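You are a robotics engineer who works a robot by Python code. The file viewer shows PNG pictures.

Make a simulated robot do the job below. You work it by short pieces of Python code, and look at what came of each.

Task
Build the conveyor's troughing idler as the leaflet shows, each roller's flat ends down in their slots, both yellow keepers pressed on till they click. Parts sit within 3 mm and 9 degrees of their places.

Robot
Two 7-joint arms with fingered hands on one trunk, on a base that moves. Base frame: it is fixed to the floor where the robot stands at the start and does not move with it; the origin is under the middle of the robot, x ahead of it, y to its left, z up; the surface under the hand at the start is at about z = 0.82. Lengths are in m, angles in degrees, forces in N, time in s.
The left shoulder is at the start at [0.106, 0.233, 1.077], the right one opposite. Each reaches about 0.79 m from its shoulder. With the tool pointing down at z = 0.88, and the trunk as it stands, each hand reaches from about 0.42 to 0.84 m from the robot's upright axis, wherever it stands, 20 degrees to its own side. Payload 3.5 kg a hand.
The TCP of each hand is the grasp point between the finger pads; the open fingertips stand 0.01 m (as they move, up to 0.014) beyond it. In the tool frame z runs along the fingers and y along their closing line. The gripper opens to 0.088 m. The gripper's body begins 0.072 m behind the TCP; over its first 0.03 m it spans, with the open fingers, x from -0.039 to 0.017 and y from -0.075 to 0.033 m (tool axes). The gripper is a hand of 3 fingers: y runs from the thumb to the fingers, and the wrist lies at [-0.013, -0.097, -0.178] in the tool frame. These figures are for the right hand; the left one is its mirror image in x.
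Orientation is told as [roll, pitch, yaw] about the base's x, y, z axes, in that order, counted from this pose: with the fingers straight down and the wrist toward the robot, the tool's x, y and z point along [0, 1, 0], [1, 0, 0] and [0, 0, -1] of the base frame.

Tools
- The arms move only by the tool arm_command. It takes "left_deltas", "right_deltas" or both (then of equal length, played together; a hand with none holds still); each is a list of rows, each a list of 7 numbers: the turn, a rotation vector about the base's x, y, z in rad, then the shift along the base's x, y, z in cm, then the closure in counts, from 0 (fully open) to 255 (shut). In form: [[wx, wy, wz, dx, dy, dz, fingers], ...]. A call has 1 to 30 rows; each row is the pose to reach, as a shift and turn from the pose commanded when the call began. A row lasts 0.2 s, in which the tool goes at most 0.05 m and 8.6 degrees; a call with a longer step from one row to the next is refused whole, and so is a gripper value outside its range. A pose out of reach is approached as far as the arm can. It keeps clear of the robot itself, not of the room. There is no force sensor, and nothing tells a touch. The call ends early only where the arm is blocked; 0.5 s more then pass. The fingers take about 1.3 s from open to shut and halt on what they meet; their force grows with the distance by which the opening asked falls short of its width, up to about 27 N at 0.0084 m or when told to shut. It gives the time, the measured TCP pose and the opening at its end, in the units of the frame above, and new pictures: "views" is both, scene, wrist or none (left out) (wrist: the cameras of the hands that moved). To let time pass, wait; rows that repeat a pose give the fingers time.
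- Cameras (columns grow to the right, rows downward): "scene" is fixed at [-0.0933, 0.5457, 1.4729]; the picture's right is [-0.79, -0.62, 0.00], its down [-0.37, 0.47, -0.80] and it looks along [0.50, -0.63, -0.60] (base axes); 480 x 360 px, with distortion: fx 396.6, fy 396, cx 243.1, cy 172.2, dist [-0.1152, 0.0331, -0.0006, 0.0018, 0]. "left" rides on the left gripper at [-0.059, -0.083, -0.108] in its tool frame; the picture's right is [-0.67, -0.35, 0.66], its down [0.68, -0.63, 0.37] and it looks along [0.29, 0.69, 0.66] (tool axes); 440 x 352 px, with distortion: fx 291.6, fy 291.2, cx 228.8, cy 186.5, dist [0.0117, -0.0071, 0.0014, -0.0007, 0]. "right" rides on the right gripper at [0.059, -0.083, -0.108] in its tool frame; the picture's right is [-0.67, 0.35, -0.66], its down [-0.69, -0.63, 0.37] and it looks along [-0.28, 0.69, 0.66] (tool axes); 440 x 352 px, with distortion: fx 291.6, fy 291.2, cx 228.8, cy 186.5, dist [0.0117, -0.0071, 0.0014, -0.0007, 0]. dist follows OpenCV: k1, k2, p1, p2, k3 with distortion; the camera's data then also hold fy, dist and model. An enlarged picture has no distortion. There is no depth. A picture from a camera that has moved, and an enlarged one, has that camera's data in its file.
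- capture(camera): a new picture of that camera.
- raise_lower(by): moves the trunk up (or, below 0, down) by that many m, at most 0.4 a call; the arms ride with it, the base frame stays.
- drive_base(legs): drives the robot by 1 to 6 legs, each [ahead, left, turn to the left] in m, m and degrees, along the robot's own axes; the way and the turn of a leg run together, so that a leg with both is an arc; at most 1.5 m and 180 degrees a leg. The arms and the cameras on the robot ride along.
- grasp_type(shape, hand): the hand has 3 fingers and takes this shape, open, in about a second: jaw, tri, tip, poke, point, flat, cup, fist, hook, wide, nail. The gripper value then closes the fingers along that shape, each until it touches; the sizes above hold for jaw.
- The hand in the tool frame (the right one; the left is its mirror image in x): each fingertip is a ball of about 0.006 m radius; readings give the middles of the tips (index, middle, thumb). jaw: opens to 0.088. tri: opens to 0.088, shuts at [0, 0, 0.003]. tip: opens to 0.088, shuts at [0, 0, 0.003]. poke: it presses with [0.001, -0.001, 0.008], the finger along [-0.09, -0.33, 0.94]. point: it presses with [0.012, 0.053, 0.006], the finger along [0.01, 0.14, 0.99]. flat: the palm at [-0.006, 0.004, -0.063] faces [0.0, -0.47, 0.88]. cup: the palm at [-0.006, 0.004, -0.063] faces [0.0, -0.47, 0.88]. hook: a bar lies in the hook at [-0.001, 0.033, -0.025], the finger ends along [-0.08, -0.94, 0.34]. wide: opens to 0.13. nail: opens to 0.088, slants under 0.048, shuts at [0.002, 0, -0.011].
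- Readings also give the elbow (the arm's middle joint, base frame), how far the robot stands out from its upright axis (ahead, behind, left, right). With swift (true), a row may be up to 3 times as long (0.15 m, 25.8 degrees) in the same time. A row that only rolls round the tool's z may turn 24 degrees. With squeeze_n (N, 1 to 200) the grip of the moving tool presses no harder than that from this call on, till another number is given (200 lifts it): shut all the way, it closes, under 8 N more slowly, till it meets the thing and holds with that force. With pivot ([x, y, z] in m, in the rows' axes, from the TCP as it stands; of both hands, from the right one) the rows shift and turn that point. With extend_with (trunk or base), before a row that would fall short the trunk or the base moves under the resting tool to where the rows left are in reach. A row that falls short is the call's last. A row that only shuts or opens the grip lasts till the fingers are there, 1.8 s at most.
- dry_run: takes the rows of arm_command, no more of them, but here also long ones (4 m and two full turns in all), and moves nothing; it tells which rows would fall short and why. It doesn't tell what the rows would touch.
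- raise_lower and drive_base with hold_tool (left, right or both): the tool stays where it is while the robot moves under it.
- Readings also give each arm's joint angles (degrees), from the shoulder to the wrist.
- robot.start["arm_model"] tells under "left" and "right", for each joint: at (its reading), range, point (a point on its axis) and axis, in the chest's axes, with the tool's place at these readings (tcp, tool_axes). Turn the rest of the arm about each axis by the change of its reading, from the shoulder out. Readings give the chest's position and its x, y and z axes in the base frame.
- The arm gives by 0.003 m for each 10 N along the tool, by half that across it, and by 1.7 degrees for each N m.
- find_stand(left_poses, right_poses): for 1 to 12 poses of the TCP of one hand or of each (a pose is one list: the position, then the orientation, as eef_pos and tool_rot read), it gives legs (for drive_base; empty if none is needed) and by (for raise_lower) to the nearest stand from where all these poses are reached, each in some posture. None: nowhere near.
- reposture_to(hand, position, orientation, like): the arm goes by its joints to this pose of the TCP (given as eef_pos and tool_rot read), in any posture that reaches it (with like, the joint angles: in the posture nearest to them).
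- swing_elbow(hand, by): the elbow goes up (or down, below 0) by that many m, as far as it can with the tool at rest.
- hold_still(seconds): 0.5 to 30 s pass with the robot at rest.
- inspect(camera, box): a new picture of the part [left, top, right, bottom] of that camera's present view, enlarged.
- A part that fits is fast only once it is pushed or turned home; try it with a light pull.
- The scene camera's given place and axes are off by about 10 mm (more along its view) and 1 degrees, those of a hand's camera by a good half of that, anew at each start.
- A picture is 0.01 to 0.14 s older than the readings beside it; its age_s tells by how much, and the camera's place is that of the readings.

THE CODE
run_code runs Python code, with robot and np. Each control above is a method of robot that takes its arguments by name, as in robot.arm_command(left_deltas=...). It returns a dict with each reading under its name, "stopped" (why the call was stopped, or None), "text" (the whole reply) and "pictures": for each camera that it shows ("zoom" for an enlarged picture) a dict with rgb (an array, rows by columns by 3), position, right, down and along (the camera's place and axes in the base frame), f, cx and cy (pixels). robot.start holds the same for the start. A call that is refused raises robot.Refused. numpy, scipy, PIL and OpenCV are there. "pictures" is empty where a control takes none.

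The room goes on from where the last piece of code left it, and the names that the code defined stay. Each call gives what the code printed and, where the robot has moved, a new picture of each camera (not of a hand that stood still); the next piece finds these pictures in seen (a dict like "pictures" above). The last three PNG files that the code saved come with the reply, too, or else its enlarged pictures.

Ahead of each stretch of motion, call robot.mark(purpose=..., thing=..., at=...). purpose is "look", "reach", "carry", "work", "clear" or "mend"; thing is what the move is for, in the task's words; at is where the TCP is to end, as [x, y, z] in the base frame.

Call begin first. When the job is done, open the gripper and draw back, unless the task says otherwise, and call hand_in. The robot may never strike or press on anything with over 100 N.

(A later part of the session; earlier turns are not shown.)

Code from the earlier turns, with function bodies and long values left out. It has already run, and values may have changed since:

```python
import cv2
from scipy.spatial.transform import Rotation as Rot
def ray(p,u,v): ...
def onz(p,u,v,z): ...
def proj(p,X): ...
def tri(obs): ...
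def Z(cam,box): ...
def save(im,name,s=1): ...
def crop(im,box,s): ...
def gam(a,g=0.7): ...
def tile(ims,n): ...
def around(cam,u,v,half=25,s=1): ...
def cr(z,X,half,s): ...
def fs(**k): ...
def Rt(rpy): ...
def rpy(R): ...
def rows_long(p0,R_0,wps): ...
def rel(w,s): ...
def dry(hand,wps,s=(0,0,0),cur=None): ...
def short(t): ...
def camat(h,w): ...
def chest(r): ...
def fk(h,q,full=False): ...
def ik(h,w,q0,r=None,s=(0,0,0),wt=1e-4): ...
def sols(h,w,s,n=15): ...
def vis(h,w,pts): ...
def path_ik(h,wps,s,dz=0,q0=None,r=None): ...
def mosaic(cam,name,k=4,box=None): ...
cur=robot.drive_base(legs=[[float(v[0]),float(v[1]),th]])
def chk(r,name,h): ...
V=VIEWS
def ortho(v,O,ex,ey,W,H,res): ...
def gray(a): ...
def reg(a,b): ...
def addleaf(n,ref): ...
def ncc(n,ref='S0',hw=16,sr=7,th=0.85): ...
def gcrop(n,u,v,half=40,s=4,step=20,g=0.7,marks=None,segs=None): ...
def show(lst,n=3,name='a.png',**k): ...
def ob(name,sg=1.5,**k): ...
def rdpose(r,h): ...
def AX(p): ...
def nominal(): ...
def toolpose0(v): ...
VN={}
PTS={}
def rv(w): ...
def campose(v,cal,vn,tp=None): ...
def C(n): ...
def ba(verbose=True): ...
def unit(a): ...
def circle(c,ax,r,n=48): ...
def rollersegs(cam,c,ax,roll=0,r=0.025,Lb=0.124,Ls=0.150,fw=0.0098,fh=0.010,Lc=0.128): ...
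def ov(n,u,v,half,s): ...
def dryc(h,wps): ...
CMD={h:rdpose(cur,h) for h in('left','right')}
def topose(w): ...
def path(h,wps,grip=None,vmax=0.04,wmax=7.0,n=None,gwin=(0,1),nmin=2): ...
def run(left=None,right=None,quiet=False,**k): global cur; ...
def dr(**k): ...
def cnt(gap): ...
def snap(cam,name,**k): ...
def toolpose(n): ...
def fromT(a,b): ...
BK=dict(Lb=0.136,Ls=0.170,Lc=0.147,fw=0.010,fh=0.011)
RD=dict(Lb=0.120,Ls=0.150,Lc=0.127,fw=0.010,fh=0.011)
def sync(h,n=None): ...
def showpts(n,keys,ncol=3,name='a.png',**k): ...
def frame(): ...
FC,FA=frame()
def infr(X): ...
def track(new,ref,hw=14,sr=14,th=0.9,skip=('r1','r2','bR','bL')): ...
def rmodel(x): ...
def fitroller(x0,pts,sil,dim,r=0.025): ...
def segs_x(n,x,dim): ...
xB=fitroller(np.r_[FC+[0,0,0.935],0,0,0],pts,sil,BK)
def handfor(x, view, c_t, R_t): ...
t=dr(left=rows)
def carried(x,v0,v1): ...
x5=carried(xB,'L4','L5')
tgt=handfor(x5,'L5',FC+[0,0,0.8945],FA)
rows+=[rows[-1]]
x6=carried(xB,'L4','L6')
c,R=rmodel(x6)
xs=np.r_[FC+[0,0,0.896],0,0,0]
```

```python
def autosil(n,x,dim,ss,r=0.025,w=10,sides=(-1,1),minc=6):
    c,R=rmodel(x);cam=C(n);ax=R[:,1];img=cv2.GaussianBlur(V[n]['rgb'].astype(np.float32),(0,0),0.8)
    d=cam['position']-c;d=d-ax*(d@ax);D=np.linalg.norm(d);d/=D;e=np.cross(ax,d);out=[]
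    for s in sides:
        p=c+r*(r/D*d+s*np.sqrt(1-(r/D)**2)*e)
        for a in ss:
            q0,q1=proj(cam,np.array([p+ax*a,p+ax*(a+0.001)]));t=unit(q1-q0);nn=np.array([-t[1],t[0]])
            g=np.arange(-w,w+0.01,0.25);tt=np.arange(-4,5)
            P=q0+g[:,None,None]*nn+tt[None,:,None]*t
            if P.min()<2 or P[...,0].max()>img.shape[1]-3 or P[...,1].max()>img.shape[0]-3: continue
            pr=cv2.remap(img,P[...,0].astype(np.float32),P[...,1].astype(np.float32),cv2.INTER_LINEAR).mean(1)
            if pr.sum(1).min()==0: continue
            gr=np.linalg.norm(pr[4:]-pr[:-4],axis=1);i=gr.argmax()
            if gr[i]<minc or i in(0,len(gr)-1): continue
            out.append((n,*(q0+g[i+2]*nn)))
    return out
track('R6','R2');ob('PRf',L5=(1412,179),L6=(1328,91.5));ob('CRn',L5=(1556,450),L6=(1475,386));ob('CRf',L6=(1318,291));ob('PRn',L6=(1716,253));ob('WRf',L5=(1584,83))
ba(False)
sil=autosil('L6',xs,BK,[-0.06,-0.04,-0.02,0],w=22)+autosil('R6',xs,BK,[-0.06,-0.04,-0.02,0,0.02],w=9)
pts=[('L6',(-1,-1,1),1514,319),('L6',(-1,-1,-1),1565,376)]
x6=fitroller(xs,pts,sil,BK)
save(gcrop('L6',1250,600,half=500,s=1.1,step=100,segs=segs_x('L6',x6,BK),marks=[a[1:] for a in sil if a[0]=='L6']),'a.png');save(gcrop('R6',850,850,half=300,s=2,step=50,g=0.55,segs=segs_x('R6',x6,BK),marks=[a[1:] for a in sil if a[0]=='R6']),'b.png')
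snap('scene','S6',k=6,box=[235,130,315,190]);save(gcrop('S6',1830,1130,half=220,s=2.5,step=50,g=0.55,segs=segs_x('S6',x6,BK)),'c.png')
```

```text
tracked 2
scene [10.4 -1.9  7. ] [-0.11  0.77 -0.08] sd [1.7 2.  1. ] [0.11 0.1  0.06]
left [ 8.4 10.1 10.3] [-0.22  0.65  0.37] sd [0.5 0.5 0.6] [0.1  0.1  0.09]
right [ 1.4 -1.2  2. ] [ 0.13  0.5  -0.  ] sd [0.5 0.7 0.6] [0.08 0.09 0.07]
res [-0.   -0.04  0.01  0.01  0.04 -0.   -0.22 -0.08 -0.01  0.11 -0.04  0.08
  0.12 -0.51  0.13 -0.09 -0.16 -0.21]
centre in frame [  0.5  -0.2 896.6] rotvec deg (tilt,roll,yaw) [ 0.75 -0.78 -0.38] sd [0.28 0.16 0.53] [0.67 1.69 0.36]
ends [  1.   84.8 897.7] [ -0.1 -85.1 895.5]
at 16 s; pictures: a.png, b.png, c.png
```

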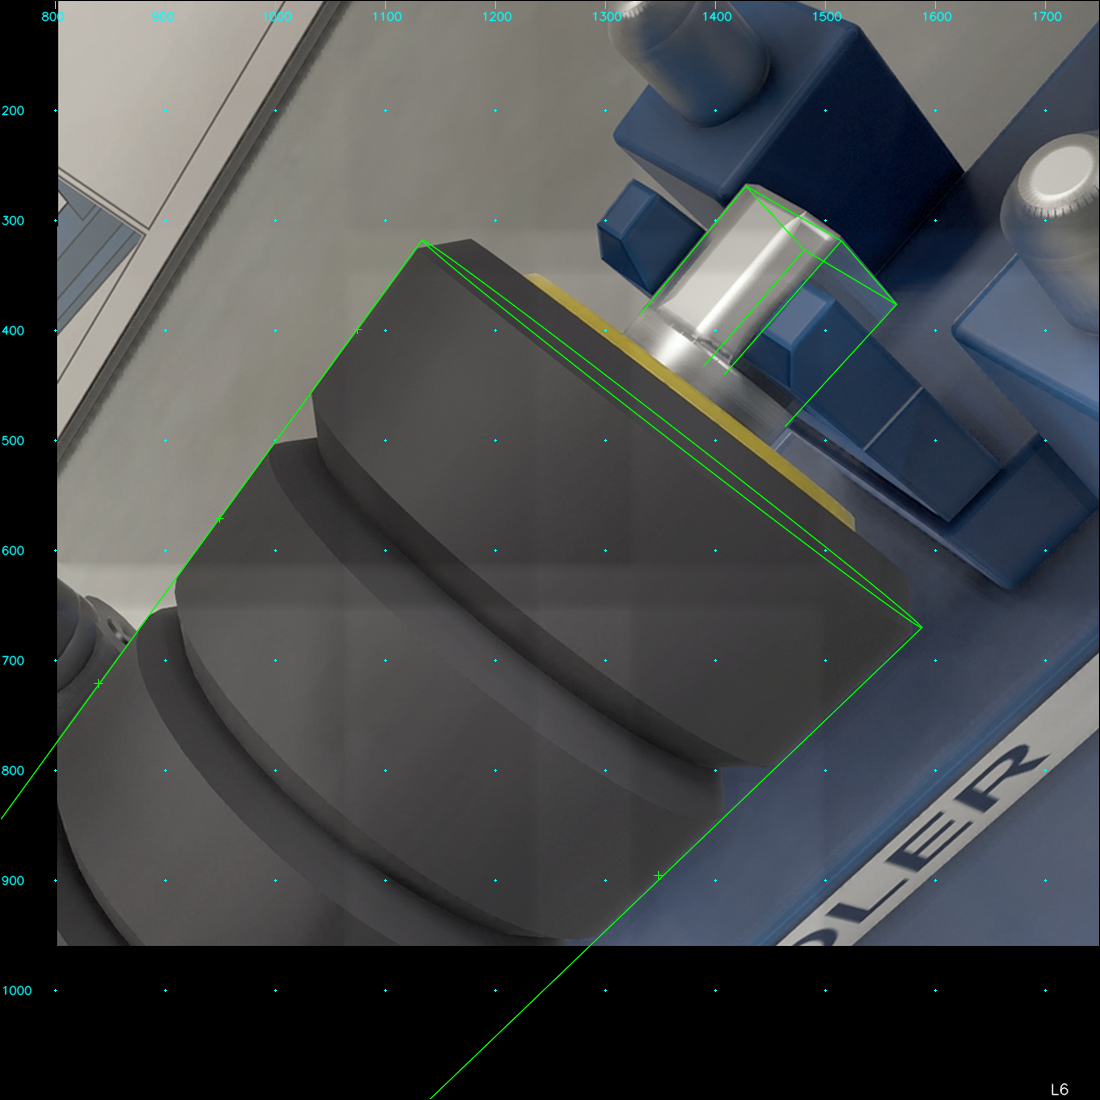

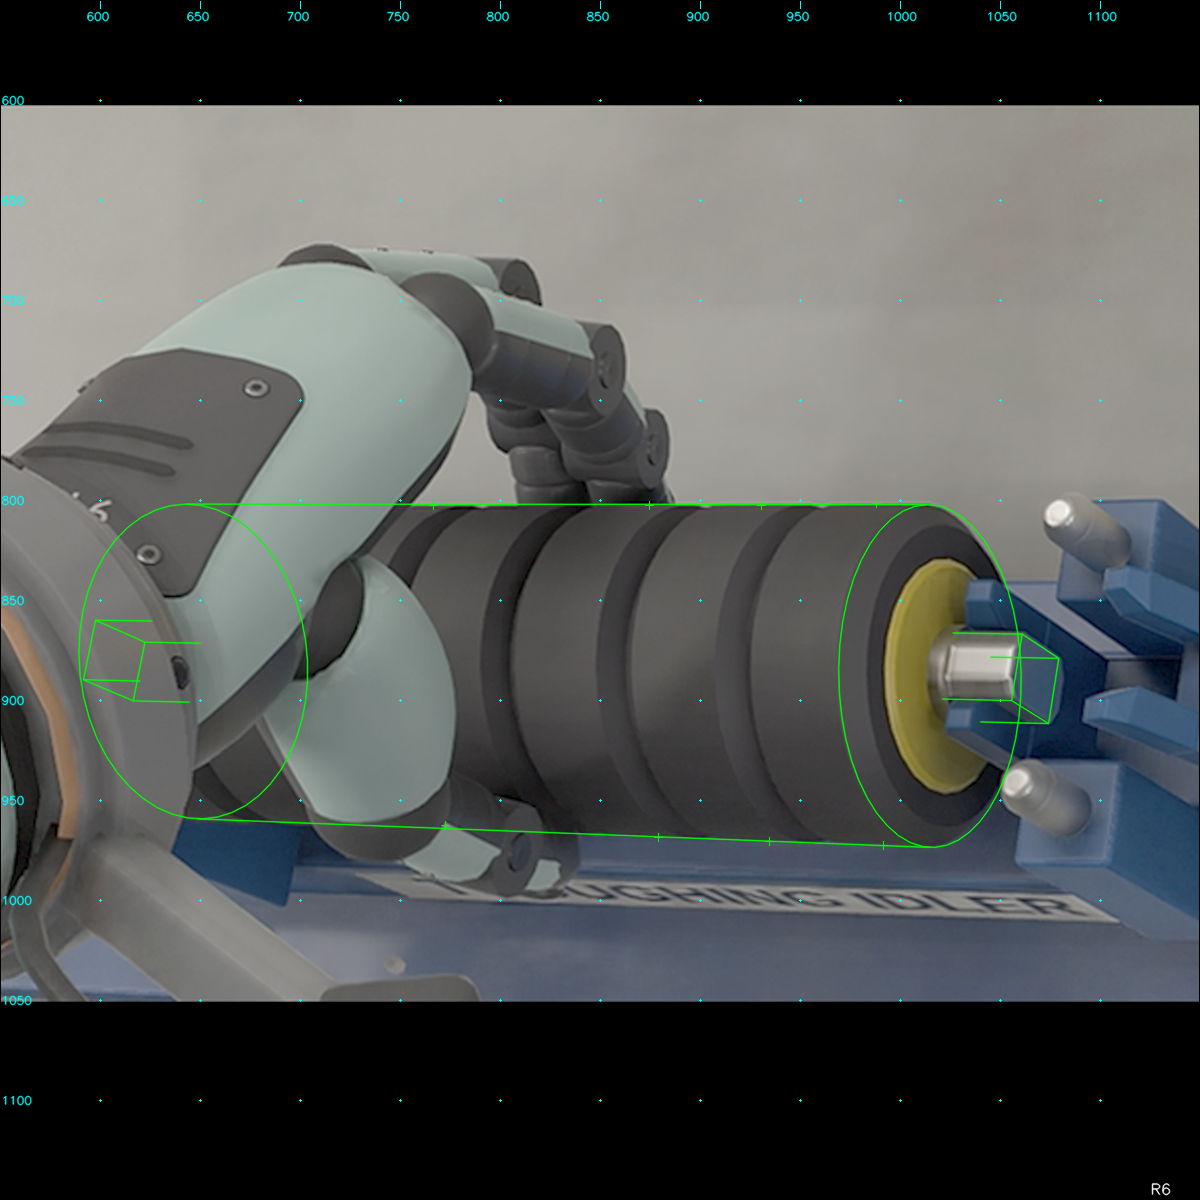

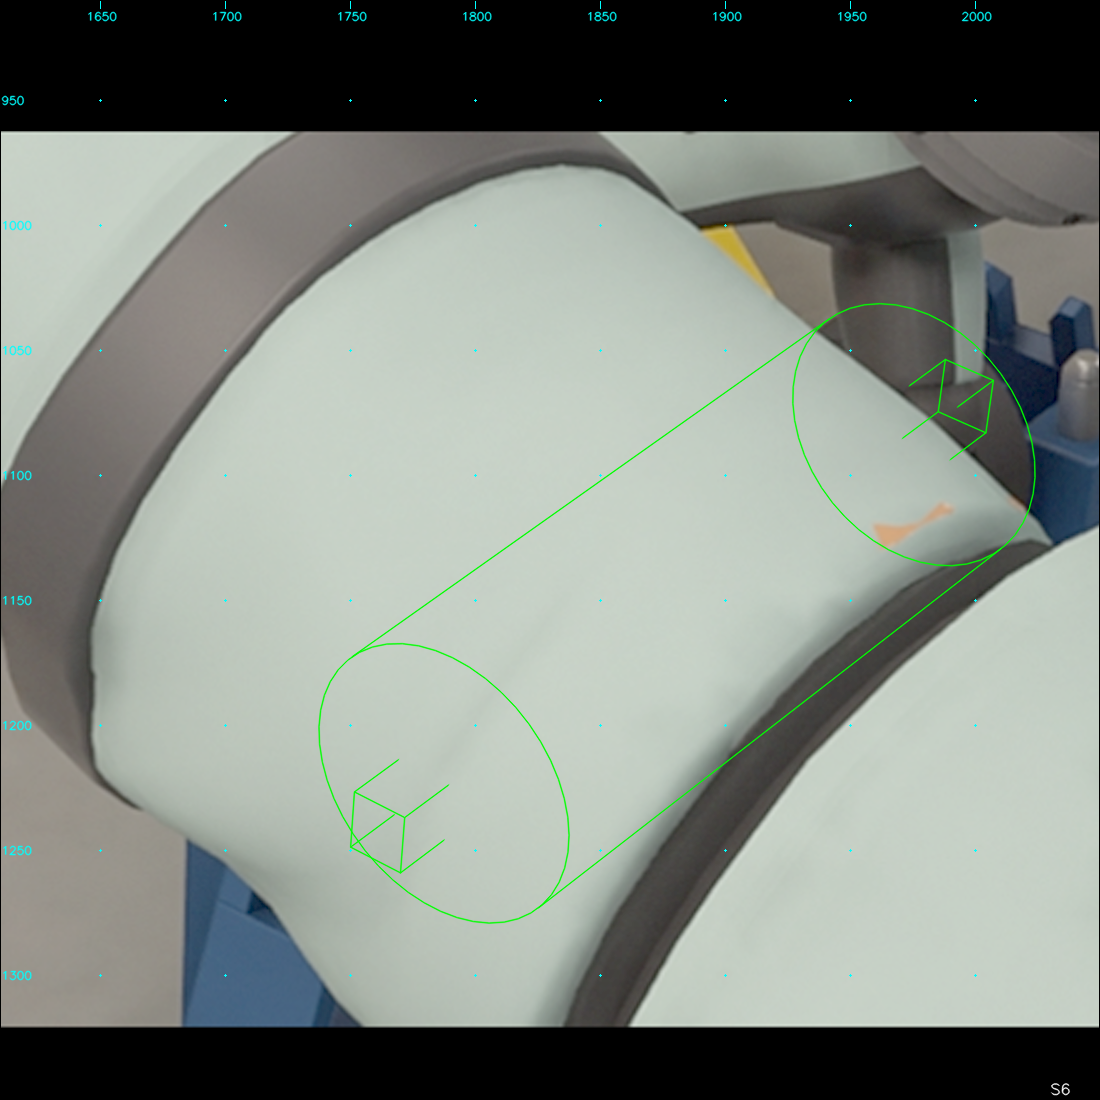

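```python
RR2=fromT(PTS['r2LT']*[1,1,0]+[0,0,0.861],PTS['r2RT']*[1,1,0]+[0,0,0.861]);RR1=fromT(PTS['r1LT']*[1,1,0]+[0,0,0.861],PTS['r1RT']*[1,1,0]+[0,0,0.861]);print(RR2,RR1)
c2,a2=RR2;yaw2=-np.degrees(np.arctan2(a2[0],a2[1]));g2=c2-0.001*a2
p,R=CMD['left']
robot.mark(purpose='clear',thing='black centre roller',at=[float(p[0]),float(p[1]),0.95])
run([[0,0,0,0,0,0,cnt(0.072)]])
rows=path('left',[(p+[0,-0.004,0.04],R),[0.36,-0.11,0.995,3,1,-2],[0.52,0.07,0.99,0,0,yaw2],[g2[0]-0.004,g2[1]-0.003,0.945,0,0,yaw2],[g2[0],g2[1],0.915,0,0,yaw2]],vmax=0.042)
rows+=[rows[-1]]
t=dr(left=rows);print(len(rows),t)
if 'every row' in t:
    robot.mark(purpose='reach',thing='first red wing roller',at=[float(g2[0]),float(g2[1]),0.855])
    run(rows)
```

```text
(array([0.6053, 0.1412, 0.8555]), array([0.0489, 0.9988, 0.    ])) (array([0.6998, 0.1369, 0.8555]), array([0.0486, 0.9988, 0.    ]))
left pos [ 0.3129 -0.178   0.8959] rot [9.9, 2.8, -1.5] gap 0.0728 meas-cmd mm [-0.7  0.3  2. ] deg [ 0.05 -0.03  0.07] q [115.5, 28.1, -84.1, 117.9, 116.3, -125.5, 160.5]
time 18.0 stopped None
19 every row is in reach
left fingertips at the last pose, as now bent (base frame): [[0.647, 0.133, 0.914], [0.647, 0.147, 0.913], [0.562, 0.142, 0.915]]
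left pos [0.6055 0.1397 0.9175] rot [0.1, 0.0, -3.0] gap 0.072 meas-cmd mm [ 0.3 -0.5  2.5] deg [ 0.1  -0.01 -0.2 ] q [72.0, 69.4, -42.9, 87.9, 86.0, -84.8, 63.4]
time 22.1 stopped None
at 22 s; pictures: scene, left
```

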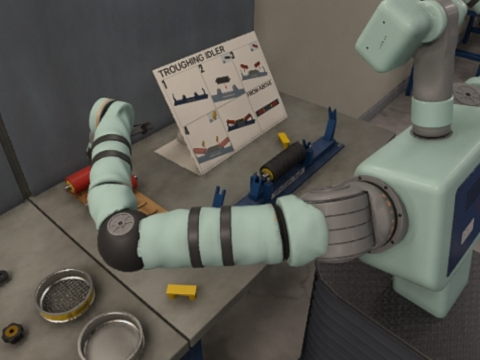

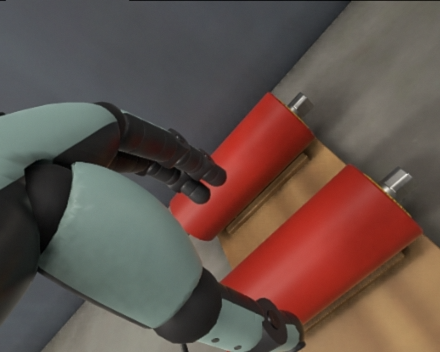

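```python
snap('right','R7',k=6,box=[70,105,215,175]);snap('scene','S7',k=6,box=[240,130,320,205]);snap('left','L7',box=[220,80,440,340])
track('R7','R2')
save(gcrop('R7',830,860,half=300,s=2,step=50,g=0.55,segs=segs_x('R7',xs,BK)),'a.png');save(gcrop('S7',1860,1160,half=200,s=2.8,step=50,g=0.55,segs=segs_x('S7',xs,BK)),'b.png')
save(gcrop('L7',1320,800,half=440,s=1.2,step=100,segs=rollersegs(C('L7'),*RR2,**RD)+rollersegs(C('L7'),*RR1,**RD)),'c.png')
```

```text
tracked 9
at 22 s; pictures: a.png, b.png, c.png
```

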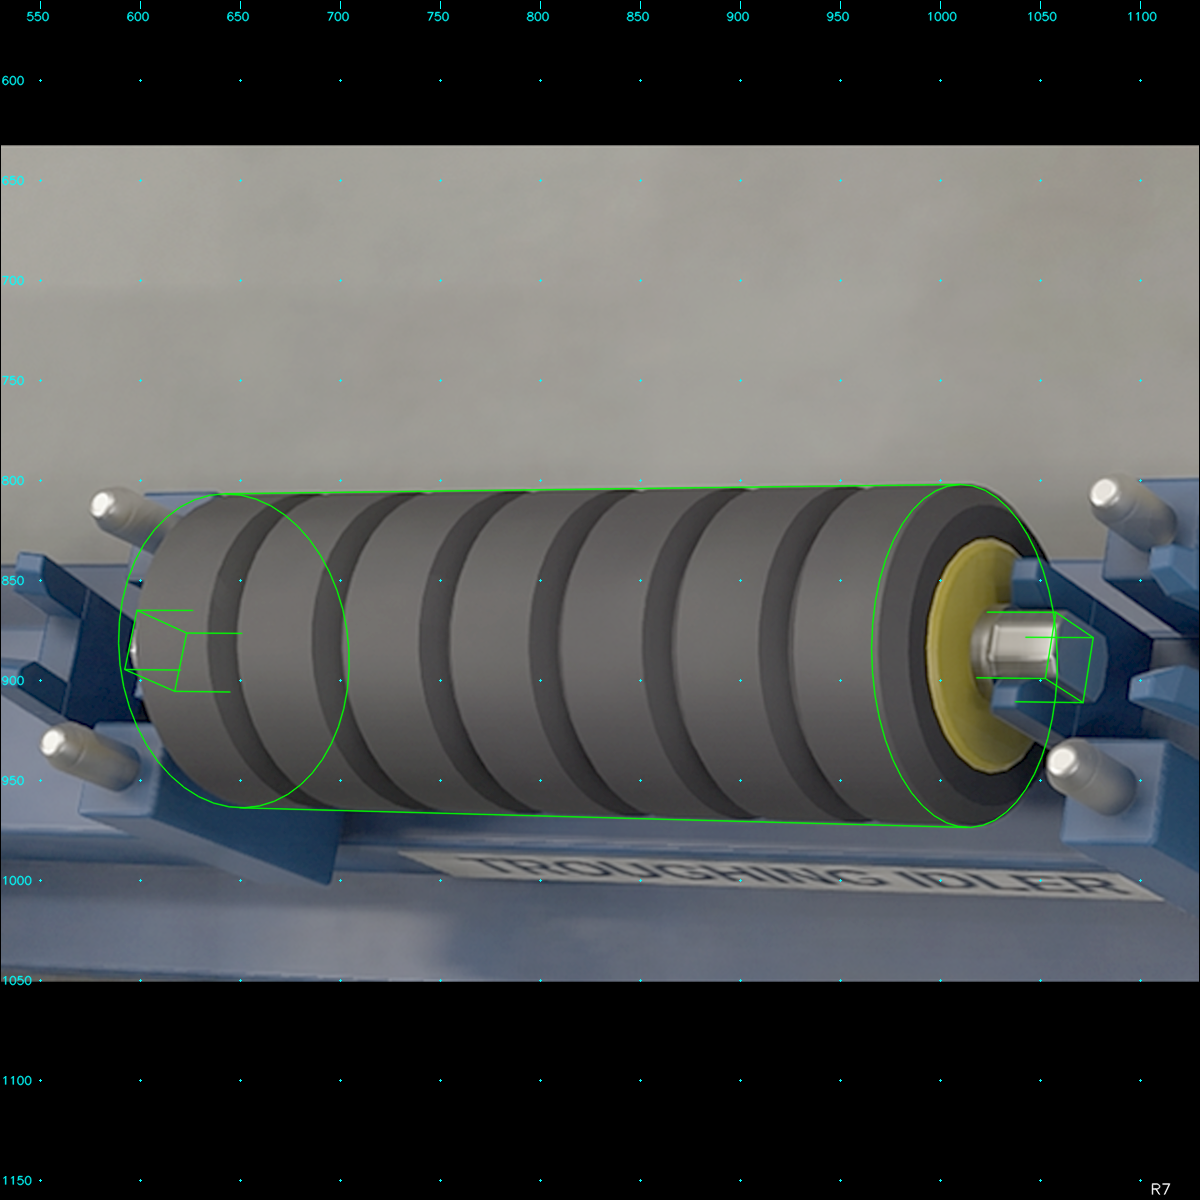

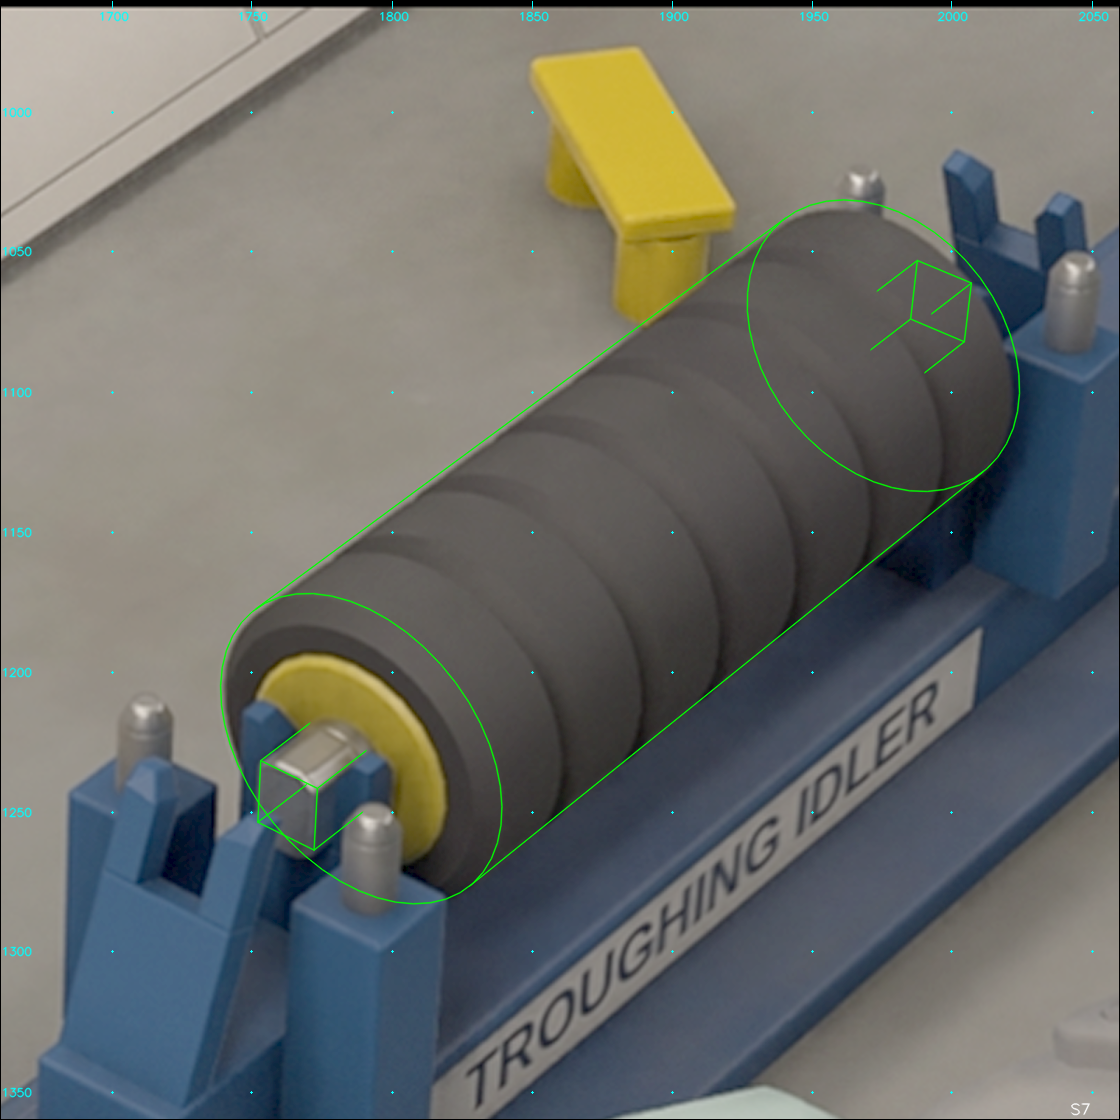

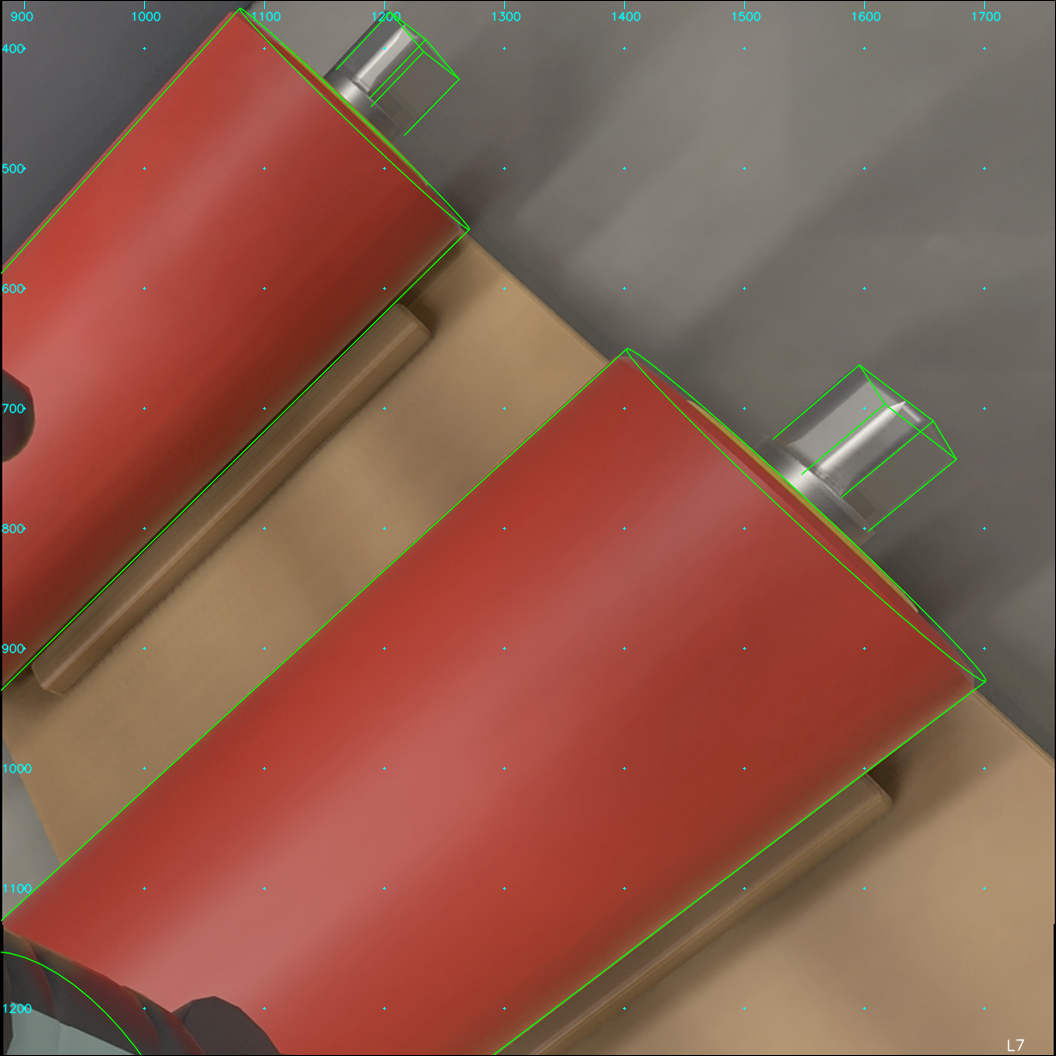

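```python
rows=path('left',[[g2[0],g2[1],0.8535,0,0,yaw2]],vmax=0.025);rows+=[rows[-1]]
run(rows)
def both(h='left'):
    r=robot.capture(camera=h);v=dict(r['pictures'][h]);v['cam']=h;v['rd']=cur;return toolpose0(v)
CMD['left']=both();print(CMD['left'][0])
rows=path('left',[[g2[0],g2[1],0.8550,0,0,yaw2]],grip=cnt(0.058),n=2)
rows+=[rows[-1][:6]+[255]]
run(rows);print(cur['left_fingertips'])
```

```text
left pos [0.6051 0.1401 0.8546] rot [0.1, 0.0, -3.0] gap 0.072 meas-cmd mm [-0.1 -0.1  1.1] deg [ 0.1  -0.01 -0.2 ] q [65.8, 66.7, -44.0, 87.3, 78.2, -77.1, 62.5]
time 23.7 stopped None
[0.6054 0.1399 0.855 ]
left pos [0.6056 0.1395 0.8552] rot [0.2, 0.0, -2.4] gap 0.0488 meas-cmd mm [ 0.4 -0.7  0.2] deg [ 0.2  -0.01  0.4 ] q [66.0, 66.7, -44.1, 87.5, 78.1, -77.7, 63.4]
time 25.6 stopped None
[[-0.0052, 0.0279, 0.0041], [0.0087, 0.0302, 0.0024], [-0.0001, -0.0316, 0.0023]]
at 26 s; pictures: scene, left
```

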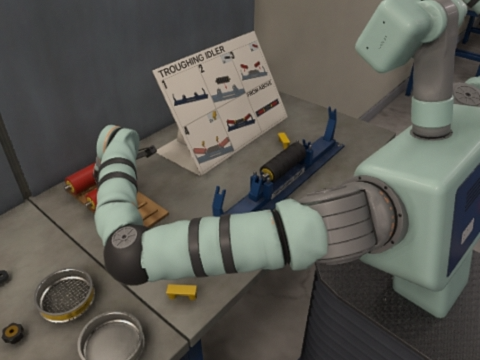

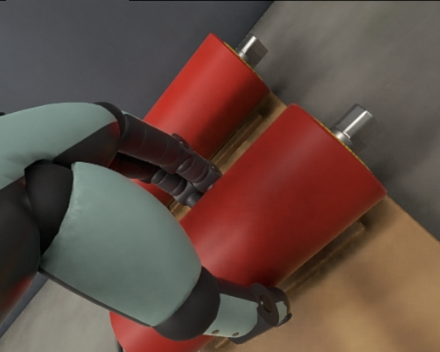

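```python
def wing(s):  # s=+1 left, -1 right
    R=FA@rv([s*np.radians(20),0,0]);c=FC+FA@[0,s*0.1733,0.91765]+0.0075*R[:,2];return c,R
cW,RW=wing(-1)
t,R=both();Rr=rv([0,0,np.radians(yaw2)])
def carry_pose(c_t,R_t,c_obj,R_obj,t,R):
    D=R_t@R_obj.T;return c_t+D@(t-c_obj),D@R
hv=carry_pose(cW+0.036*RW[:,2],RW,c2,Rr,t,R);hv2=carry_pose(cW+0.07*RW[:,2],RW,c2,Rr,t,R);print(hv[0],rpy(hv[1]))
rows=path('left',[[g2[0],g2[1],0.895,0,0,yaw2],[0.54,0.09,0.985,-2,0,-2.5],[0.37,-0.16,1.02,-12,0,-2],hv2,hv],vmax=0.04)
rows+=[rows[-1]]*2
tx=dr(left=rows);print(len(rows),tx)
if 'every row' in tx:
    robot.mark(purpose='carry',thing='first red wing roller',at=[float(a) for a in cW])
    run(rows);print(cur['left_fingertips'])
```

```text
[ 0.3087 -0.3351  0.9588] [-19.8109   0.1526  -1.4949]
26 every row is in reach
left fingertips at the last pose, as now bent (base frame): [[0.336, -0.342, 0.957], [0.338, -0.328, 0.953], [0.276, -0.336, 0.957]]
left pos [ 0.3091 -0.3359  0.9591] rot [-20.0, 0.1, -1.1] gap 0.0365 meas-cmd mm [ 0.4 -0.8  0.3] deg [-0.19 -0.05  0.4 ] q [113.0, 15.7, -71.5, 103.4, 93.4, -112.8, 161.4]
time 31.5 stopped None
[[-0.0047, 0.0259, 0.0034], [0.0092, 0.0276, 0.0027], [0.0001, -0.0289, 0.0034]]
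at 32 s; pictures: scene, left
```

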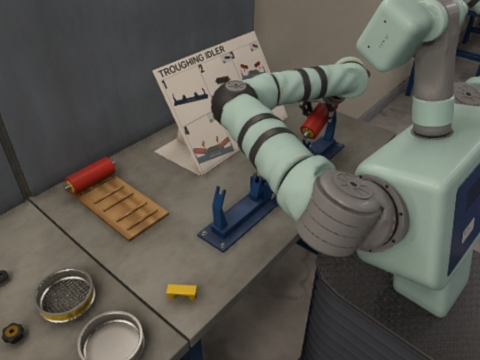

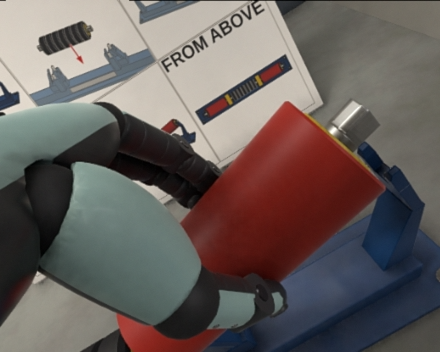

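```python
snap('left','L8',box=[100,0,440,352]);snap('right','R8',k=6,box=[130,60,300,180]);snap('scene','S8',k=6,box=[280,90,355,165])
track('R8','R2')
V['_g']=dict(V['L8'])
tt,RR_=toolpose('L8');del V['_g']
D=RR_@R.T;x8=np.r_[tt+D@(c2-t),Rot.from_matrix(FA.T@D@Rr).as_rotvec()];print(infr(x8[:3]),np.degrees(x8[3:]))
save(gcrop('L8',1100,800,half=620,s=1,step=100,segs=segs_x('L8',x8,RD)),'a.png');save(gcrop('R8',1270,760,half=330,s=1.8,step=50,segs=segs_x('R8',x8,RD)),'b.png')
save(gcrop('S8',2090,910,half=170,s=3.2,step=50,segs=segs_x('S8',x8,RD)),'c.png')
```

```text
tracked 4
[   0.9 -159.5  958.3] [-20.1271  -0.1597   0.4081]
at 32 s; pictures: a.png, b.png, c.png
```

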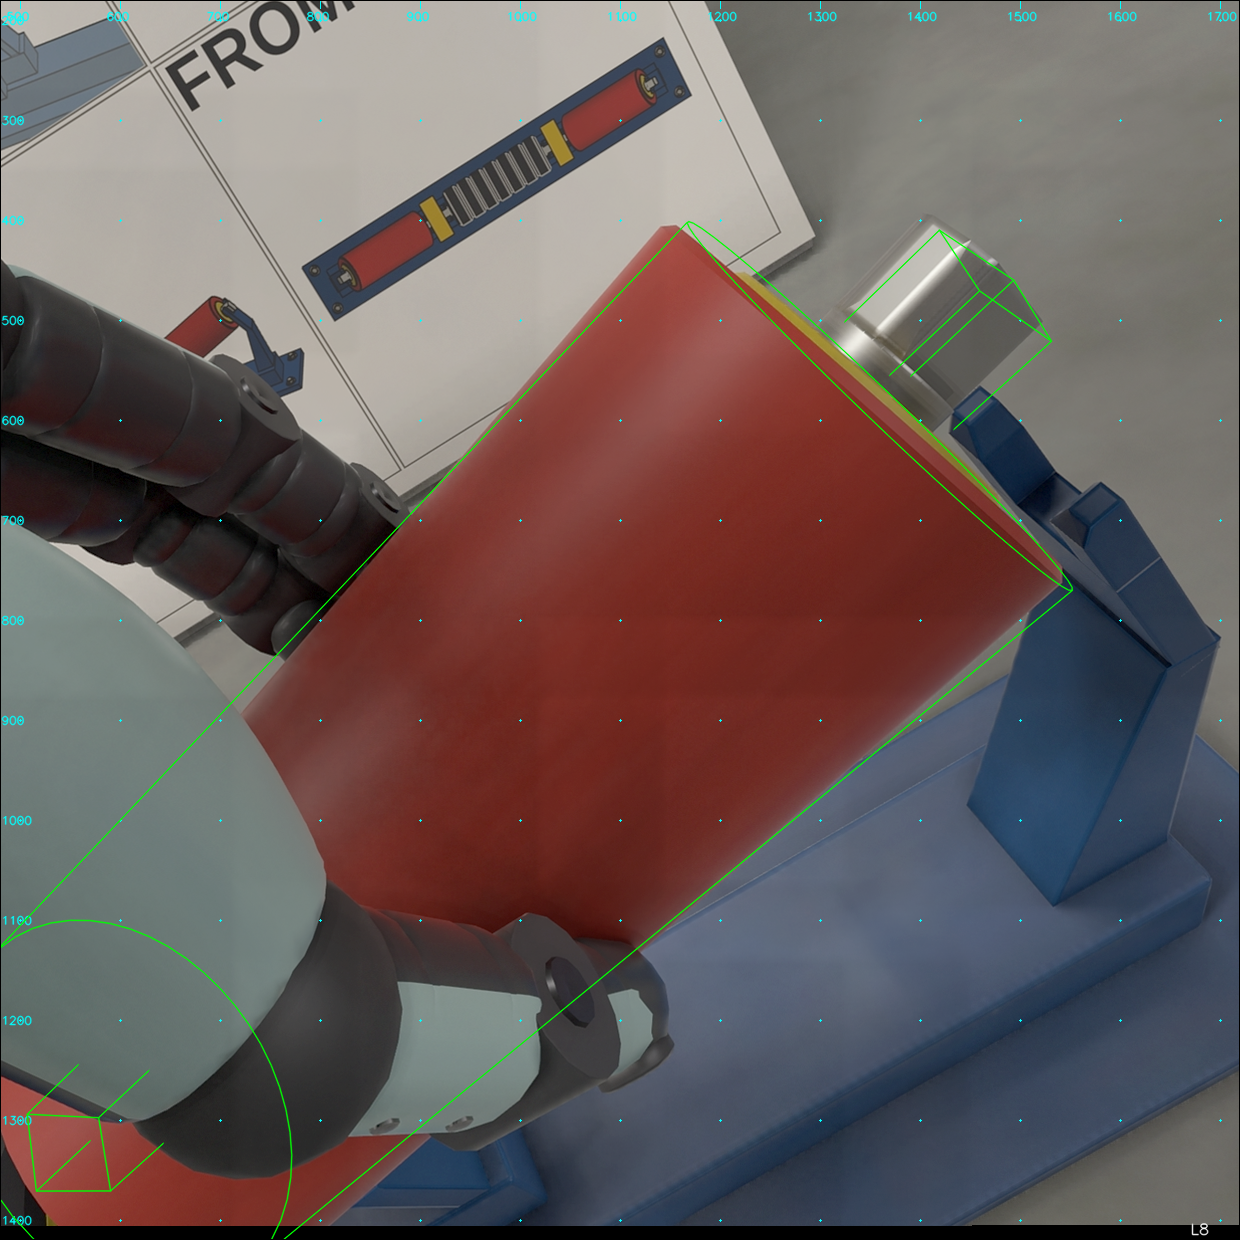

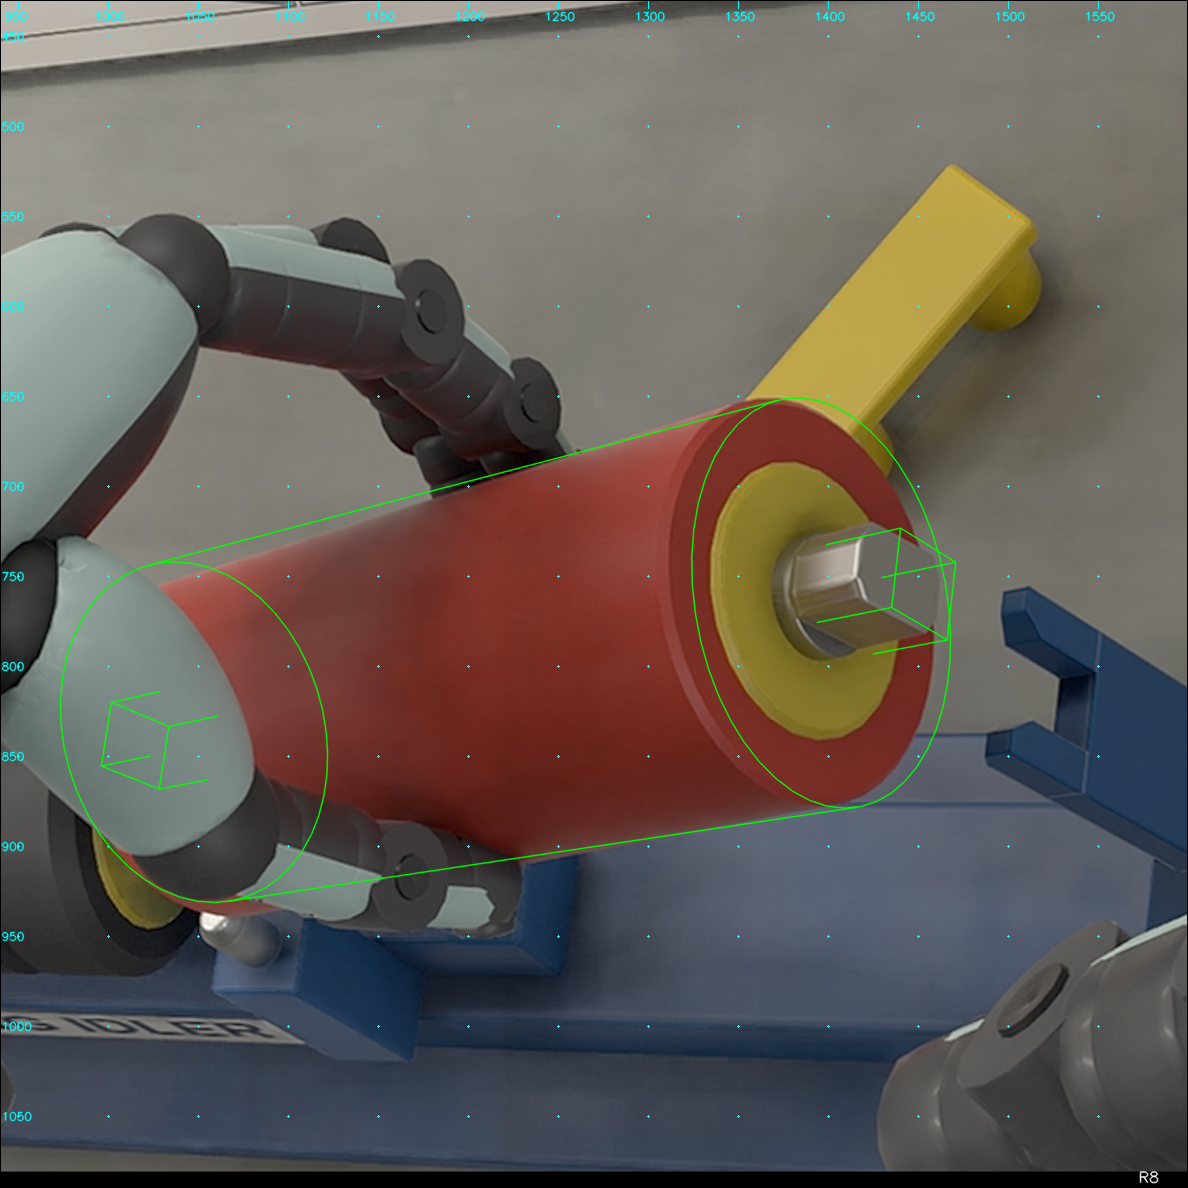

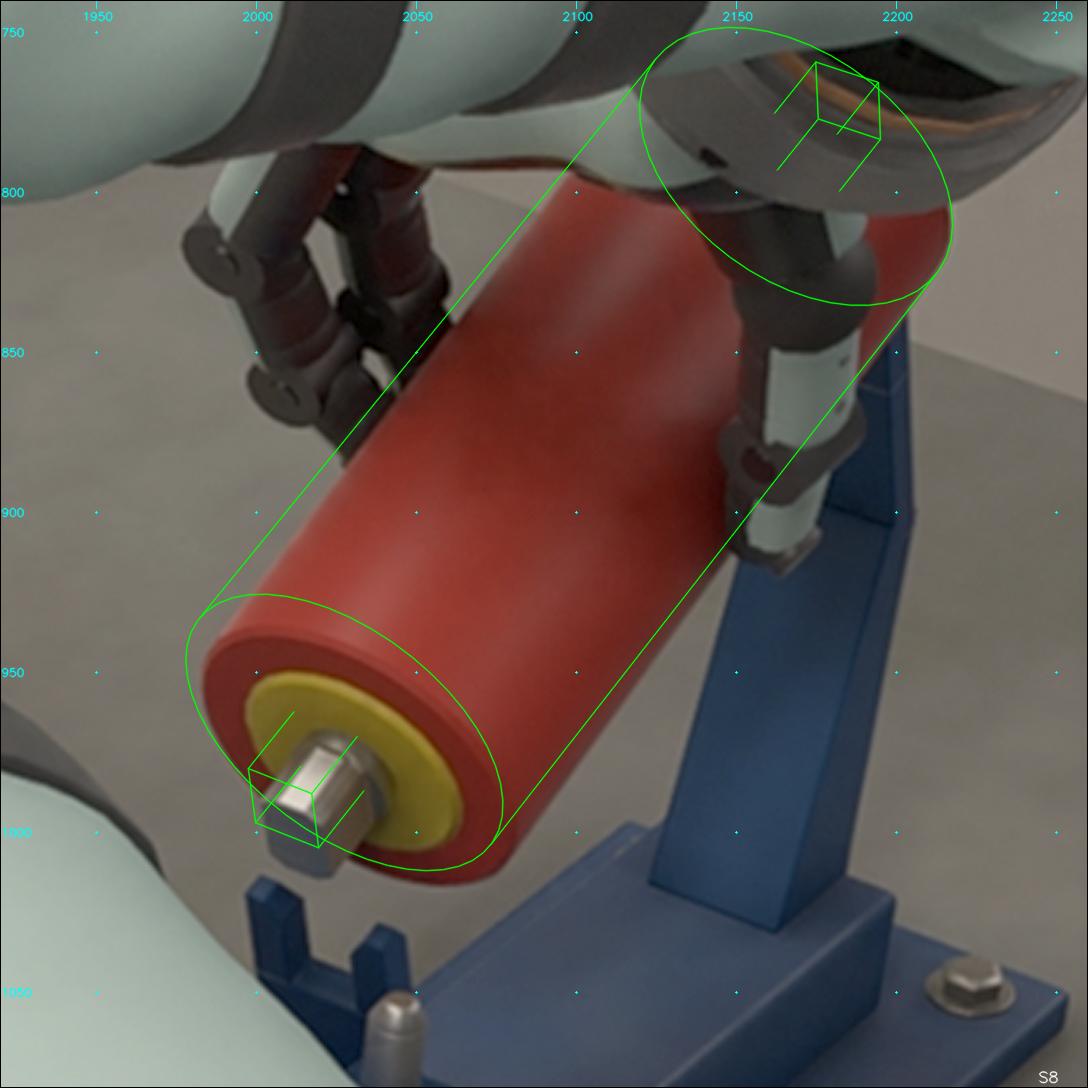

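```python
save(tile([gcrop('R8',1430,755,half=50,s=6,g=0.6),gcrop('L8',1450,470,half=100,s=3,step=40),gcrop('S8',2018,998,half=30,s=10,g=0.6,step=10),gcrop('L8',1520,630,half=100,s=3,g=0.5,marks=proj(C('L8'),np.array([PTS['ORf'],PTS['ORn']])))],2),'a.png')
```

```text
at 32 s; pictures: a.png
```

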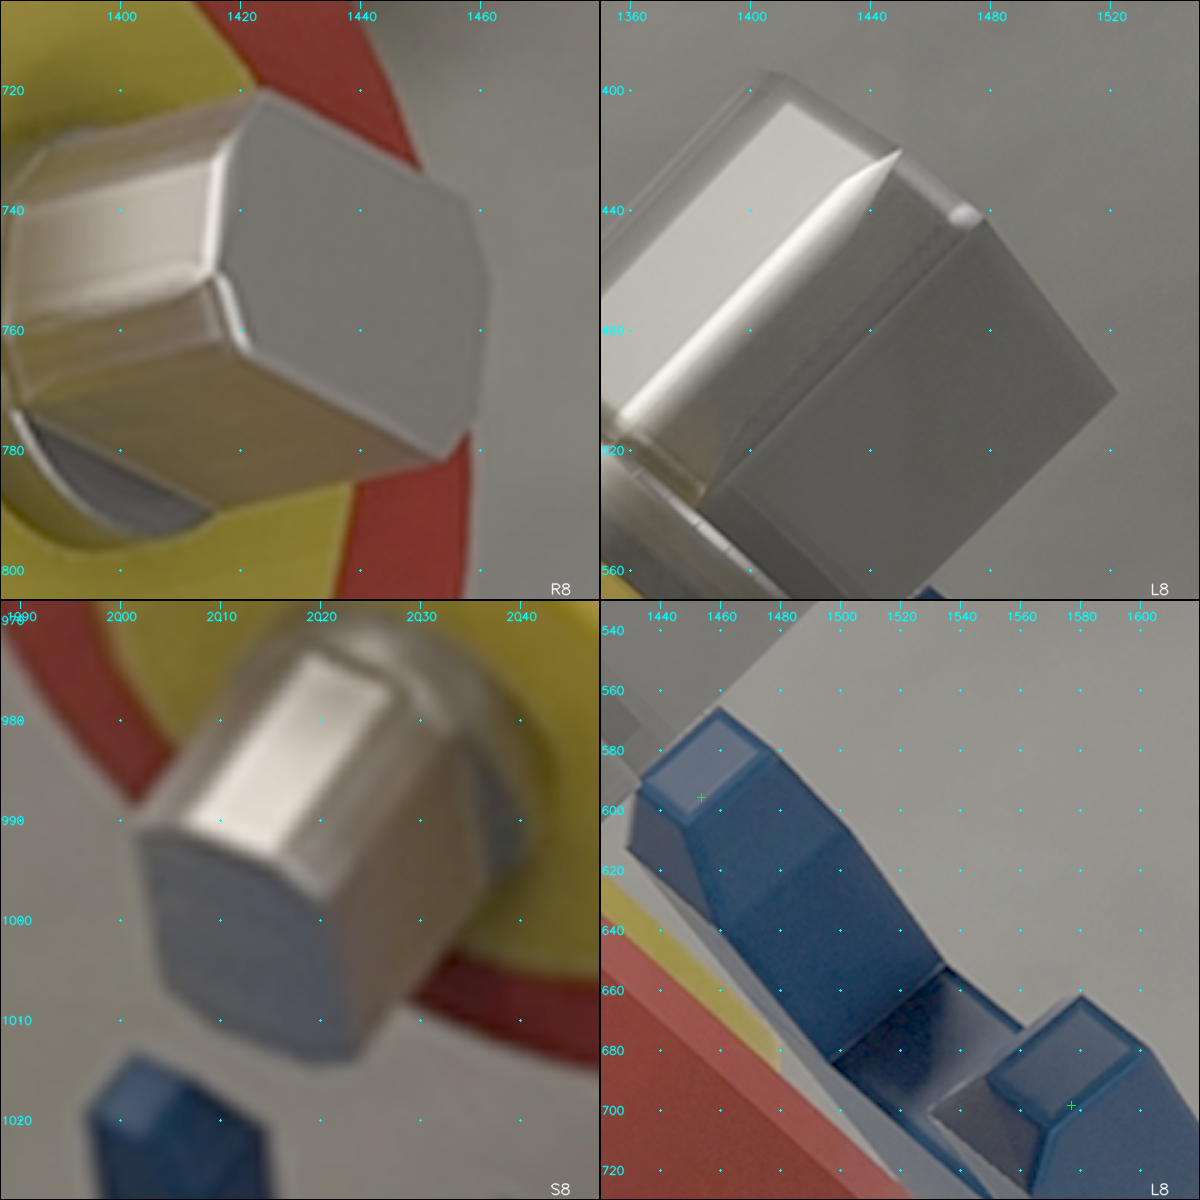

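```python
ob('ORf',L8=(1456,586));ob('ORn',L8=(1575,684))
addleaf('L8','S0');ncc('L8');ba(False);print((VN['L8'][:3]*1e3).round(1),np.degrees(VN['L8'][3:]).round(2),(VN['R8'][:3]*1e3).round(1))
FC,FA=frame();cW,RW=wing(-1)
pts=[('R8',(-1,-1,1),1420.5,763),('R8',(-1,-1,-1),1454,781.5),('R8',(1,-1,1),1424,719.5),('R8',(1,-1,-1),1458,738.5),('L8',(-1,-1,1),1478.5,443),('L8',(-1,-1,-1),1522.5,501),
('S8',(1,1,1),2001.5,989.5),('S8',(-1,1,1),2020.5,998.5),('S8',(-1,1,-1),2023.5,1014),('S8',(1,1,-1),2004,1006.5)]
x8=fitroller(x8,pts,[],RD)
sil=autosil('L8',x8,RD,[-0.055,-0.045,-0.035,-0.025,-0.015],w=10)+autosil('R8',x8,RD,[-0.05,-0.03,-0.01,0.01,0.03],w=5,sides=(1,))+autosil('S8',x8,RD,[0.03,0.04,0.05],w=4)
x8=fitroller(x8,pts,sil,RD)
def relto(x,c_t,R_t):
    c,R=rmodel(x);print('offset in slot axes mm',((c-c_t)@R_t*1e3).round(1),'deg',np.degrees(Rot.from_matrix(R_t.T@R).as_rotvec()).round(2))
relto(x8,cW,RW)
save(gcrop('L8',1100,800,half=620,s=1,step=100,segs=segs_x('L8',x8,RD),marks=[a[1:] for a in sil if a[0]=='L8']),'a.png')
```

```text
L8 78
L8 matches 21
scene [10.9 -1.4  6.9] [-0.07  0.74 -0.1 ] sd [1.6 1.9 1. ] [0.11 0.09 0.06]
left [ 8.2  9.9 10.1] [-0.24  0.64  0.33] sd [0.4 0.5 0.5] [0.1  0.09 0.08]
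right [ 1.7 -1.3  1.9] [ 0.14  0.52 -0.06] sd [0.5 0.6 0.6] [0.07 0.08 0.07]
[-0.6  0.6 -0.3] [0.02 0.   0.02] [-0.2 -0.3 -0.2]
res [-0.2   0.05 -0.07 -0.01  0.07  0.02 -0.04 -0.19 -0.09  0.07 -0.01  0.03
  0.08  0.03  0.06  0.07  0.03  0.03  0.06  0.26 -0.34 -0.1  -0.15  0.15
 -0.05 -0.03  0.01  0.09 -0.02  0.1 ]
centre in frame [  -1.1 -158.6  957.4] rotvec deg (tilt,roll,yaw) [-23.13  -0.31   0.86] sd [0.09 0.14 0.12] [0.16 0.65 0.16]
ends [ -2.1 -89.7 927.9] [  -0.  -227.6  986.8]
res [-0.2  -0.01 -0.09 -0.02  0.01 -0.   -0.04 -0.25 -0.11  0.06 -0.08  0.
  0.06  0.03  0.04  0.04  0.02  0.02 -0.03  0.28 -0.44 -0.18 -0.13  0.06
 -0.14 -0.01 -0.08 -0.01 -0.   -0.   -0.07 -0.08  0.02 -0.12 -0.13 -0.1
 -0.12 -0.12 -0.07 -0.07  0.05  0.01  0.08 -0.09 -0.2  -0.08 -0.2  -0.2
 -0.46 -0.56 -0.44]
centre in frame [  -1.1 -158.7  957.2] rotvec deg (tilt,roll,yaw) [-23.16  -0.25   0.88] sd [0.08 0.14 0.11] [0.15 0.66 0.16]
ends [ -2.1 -89.8 927.7] [  -0.  -227.7  986.7]
offset in slot axes mm [-1.1  0.2 34.7] deg [-3.16 -0.4   0.81]
at 32 s; pictures: a.png
```

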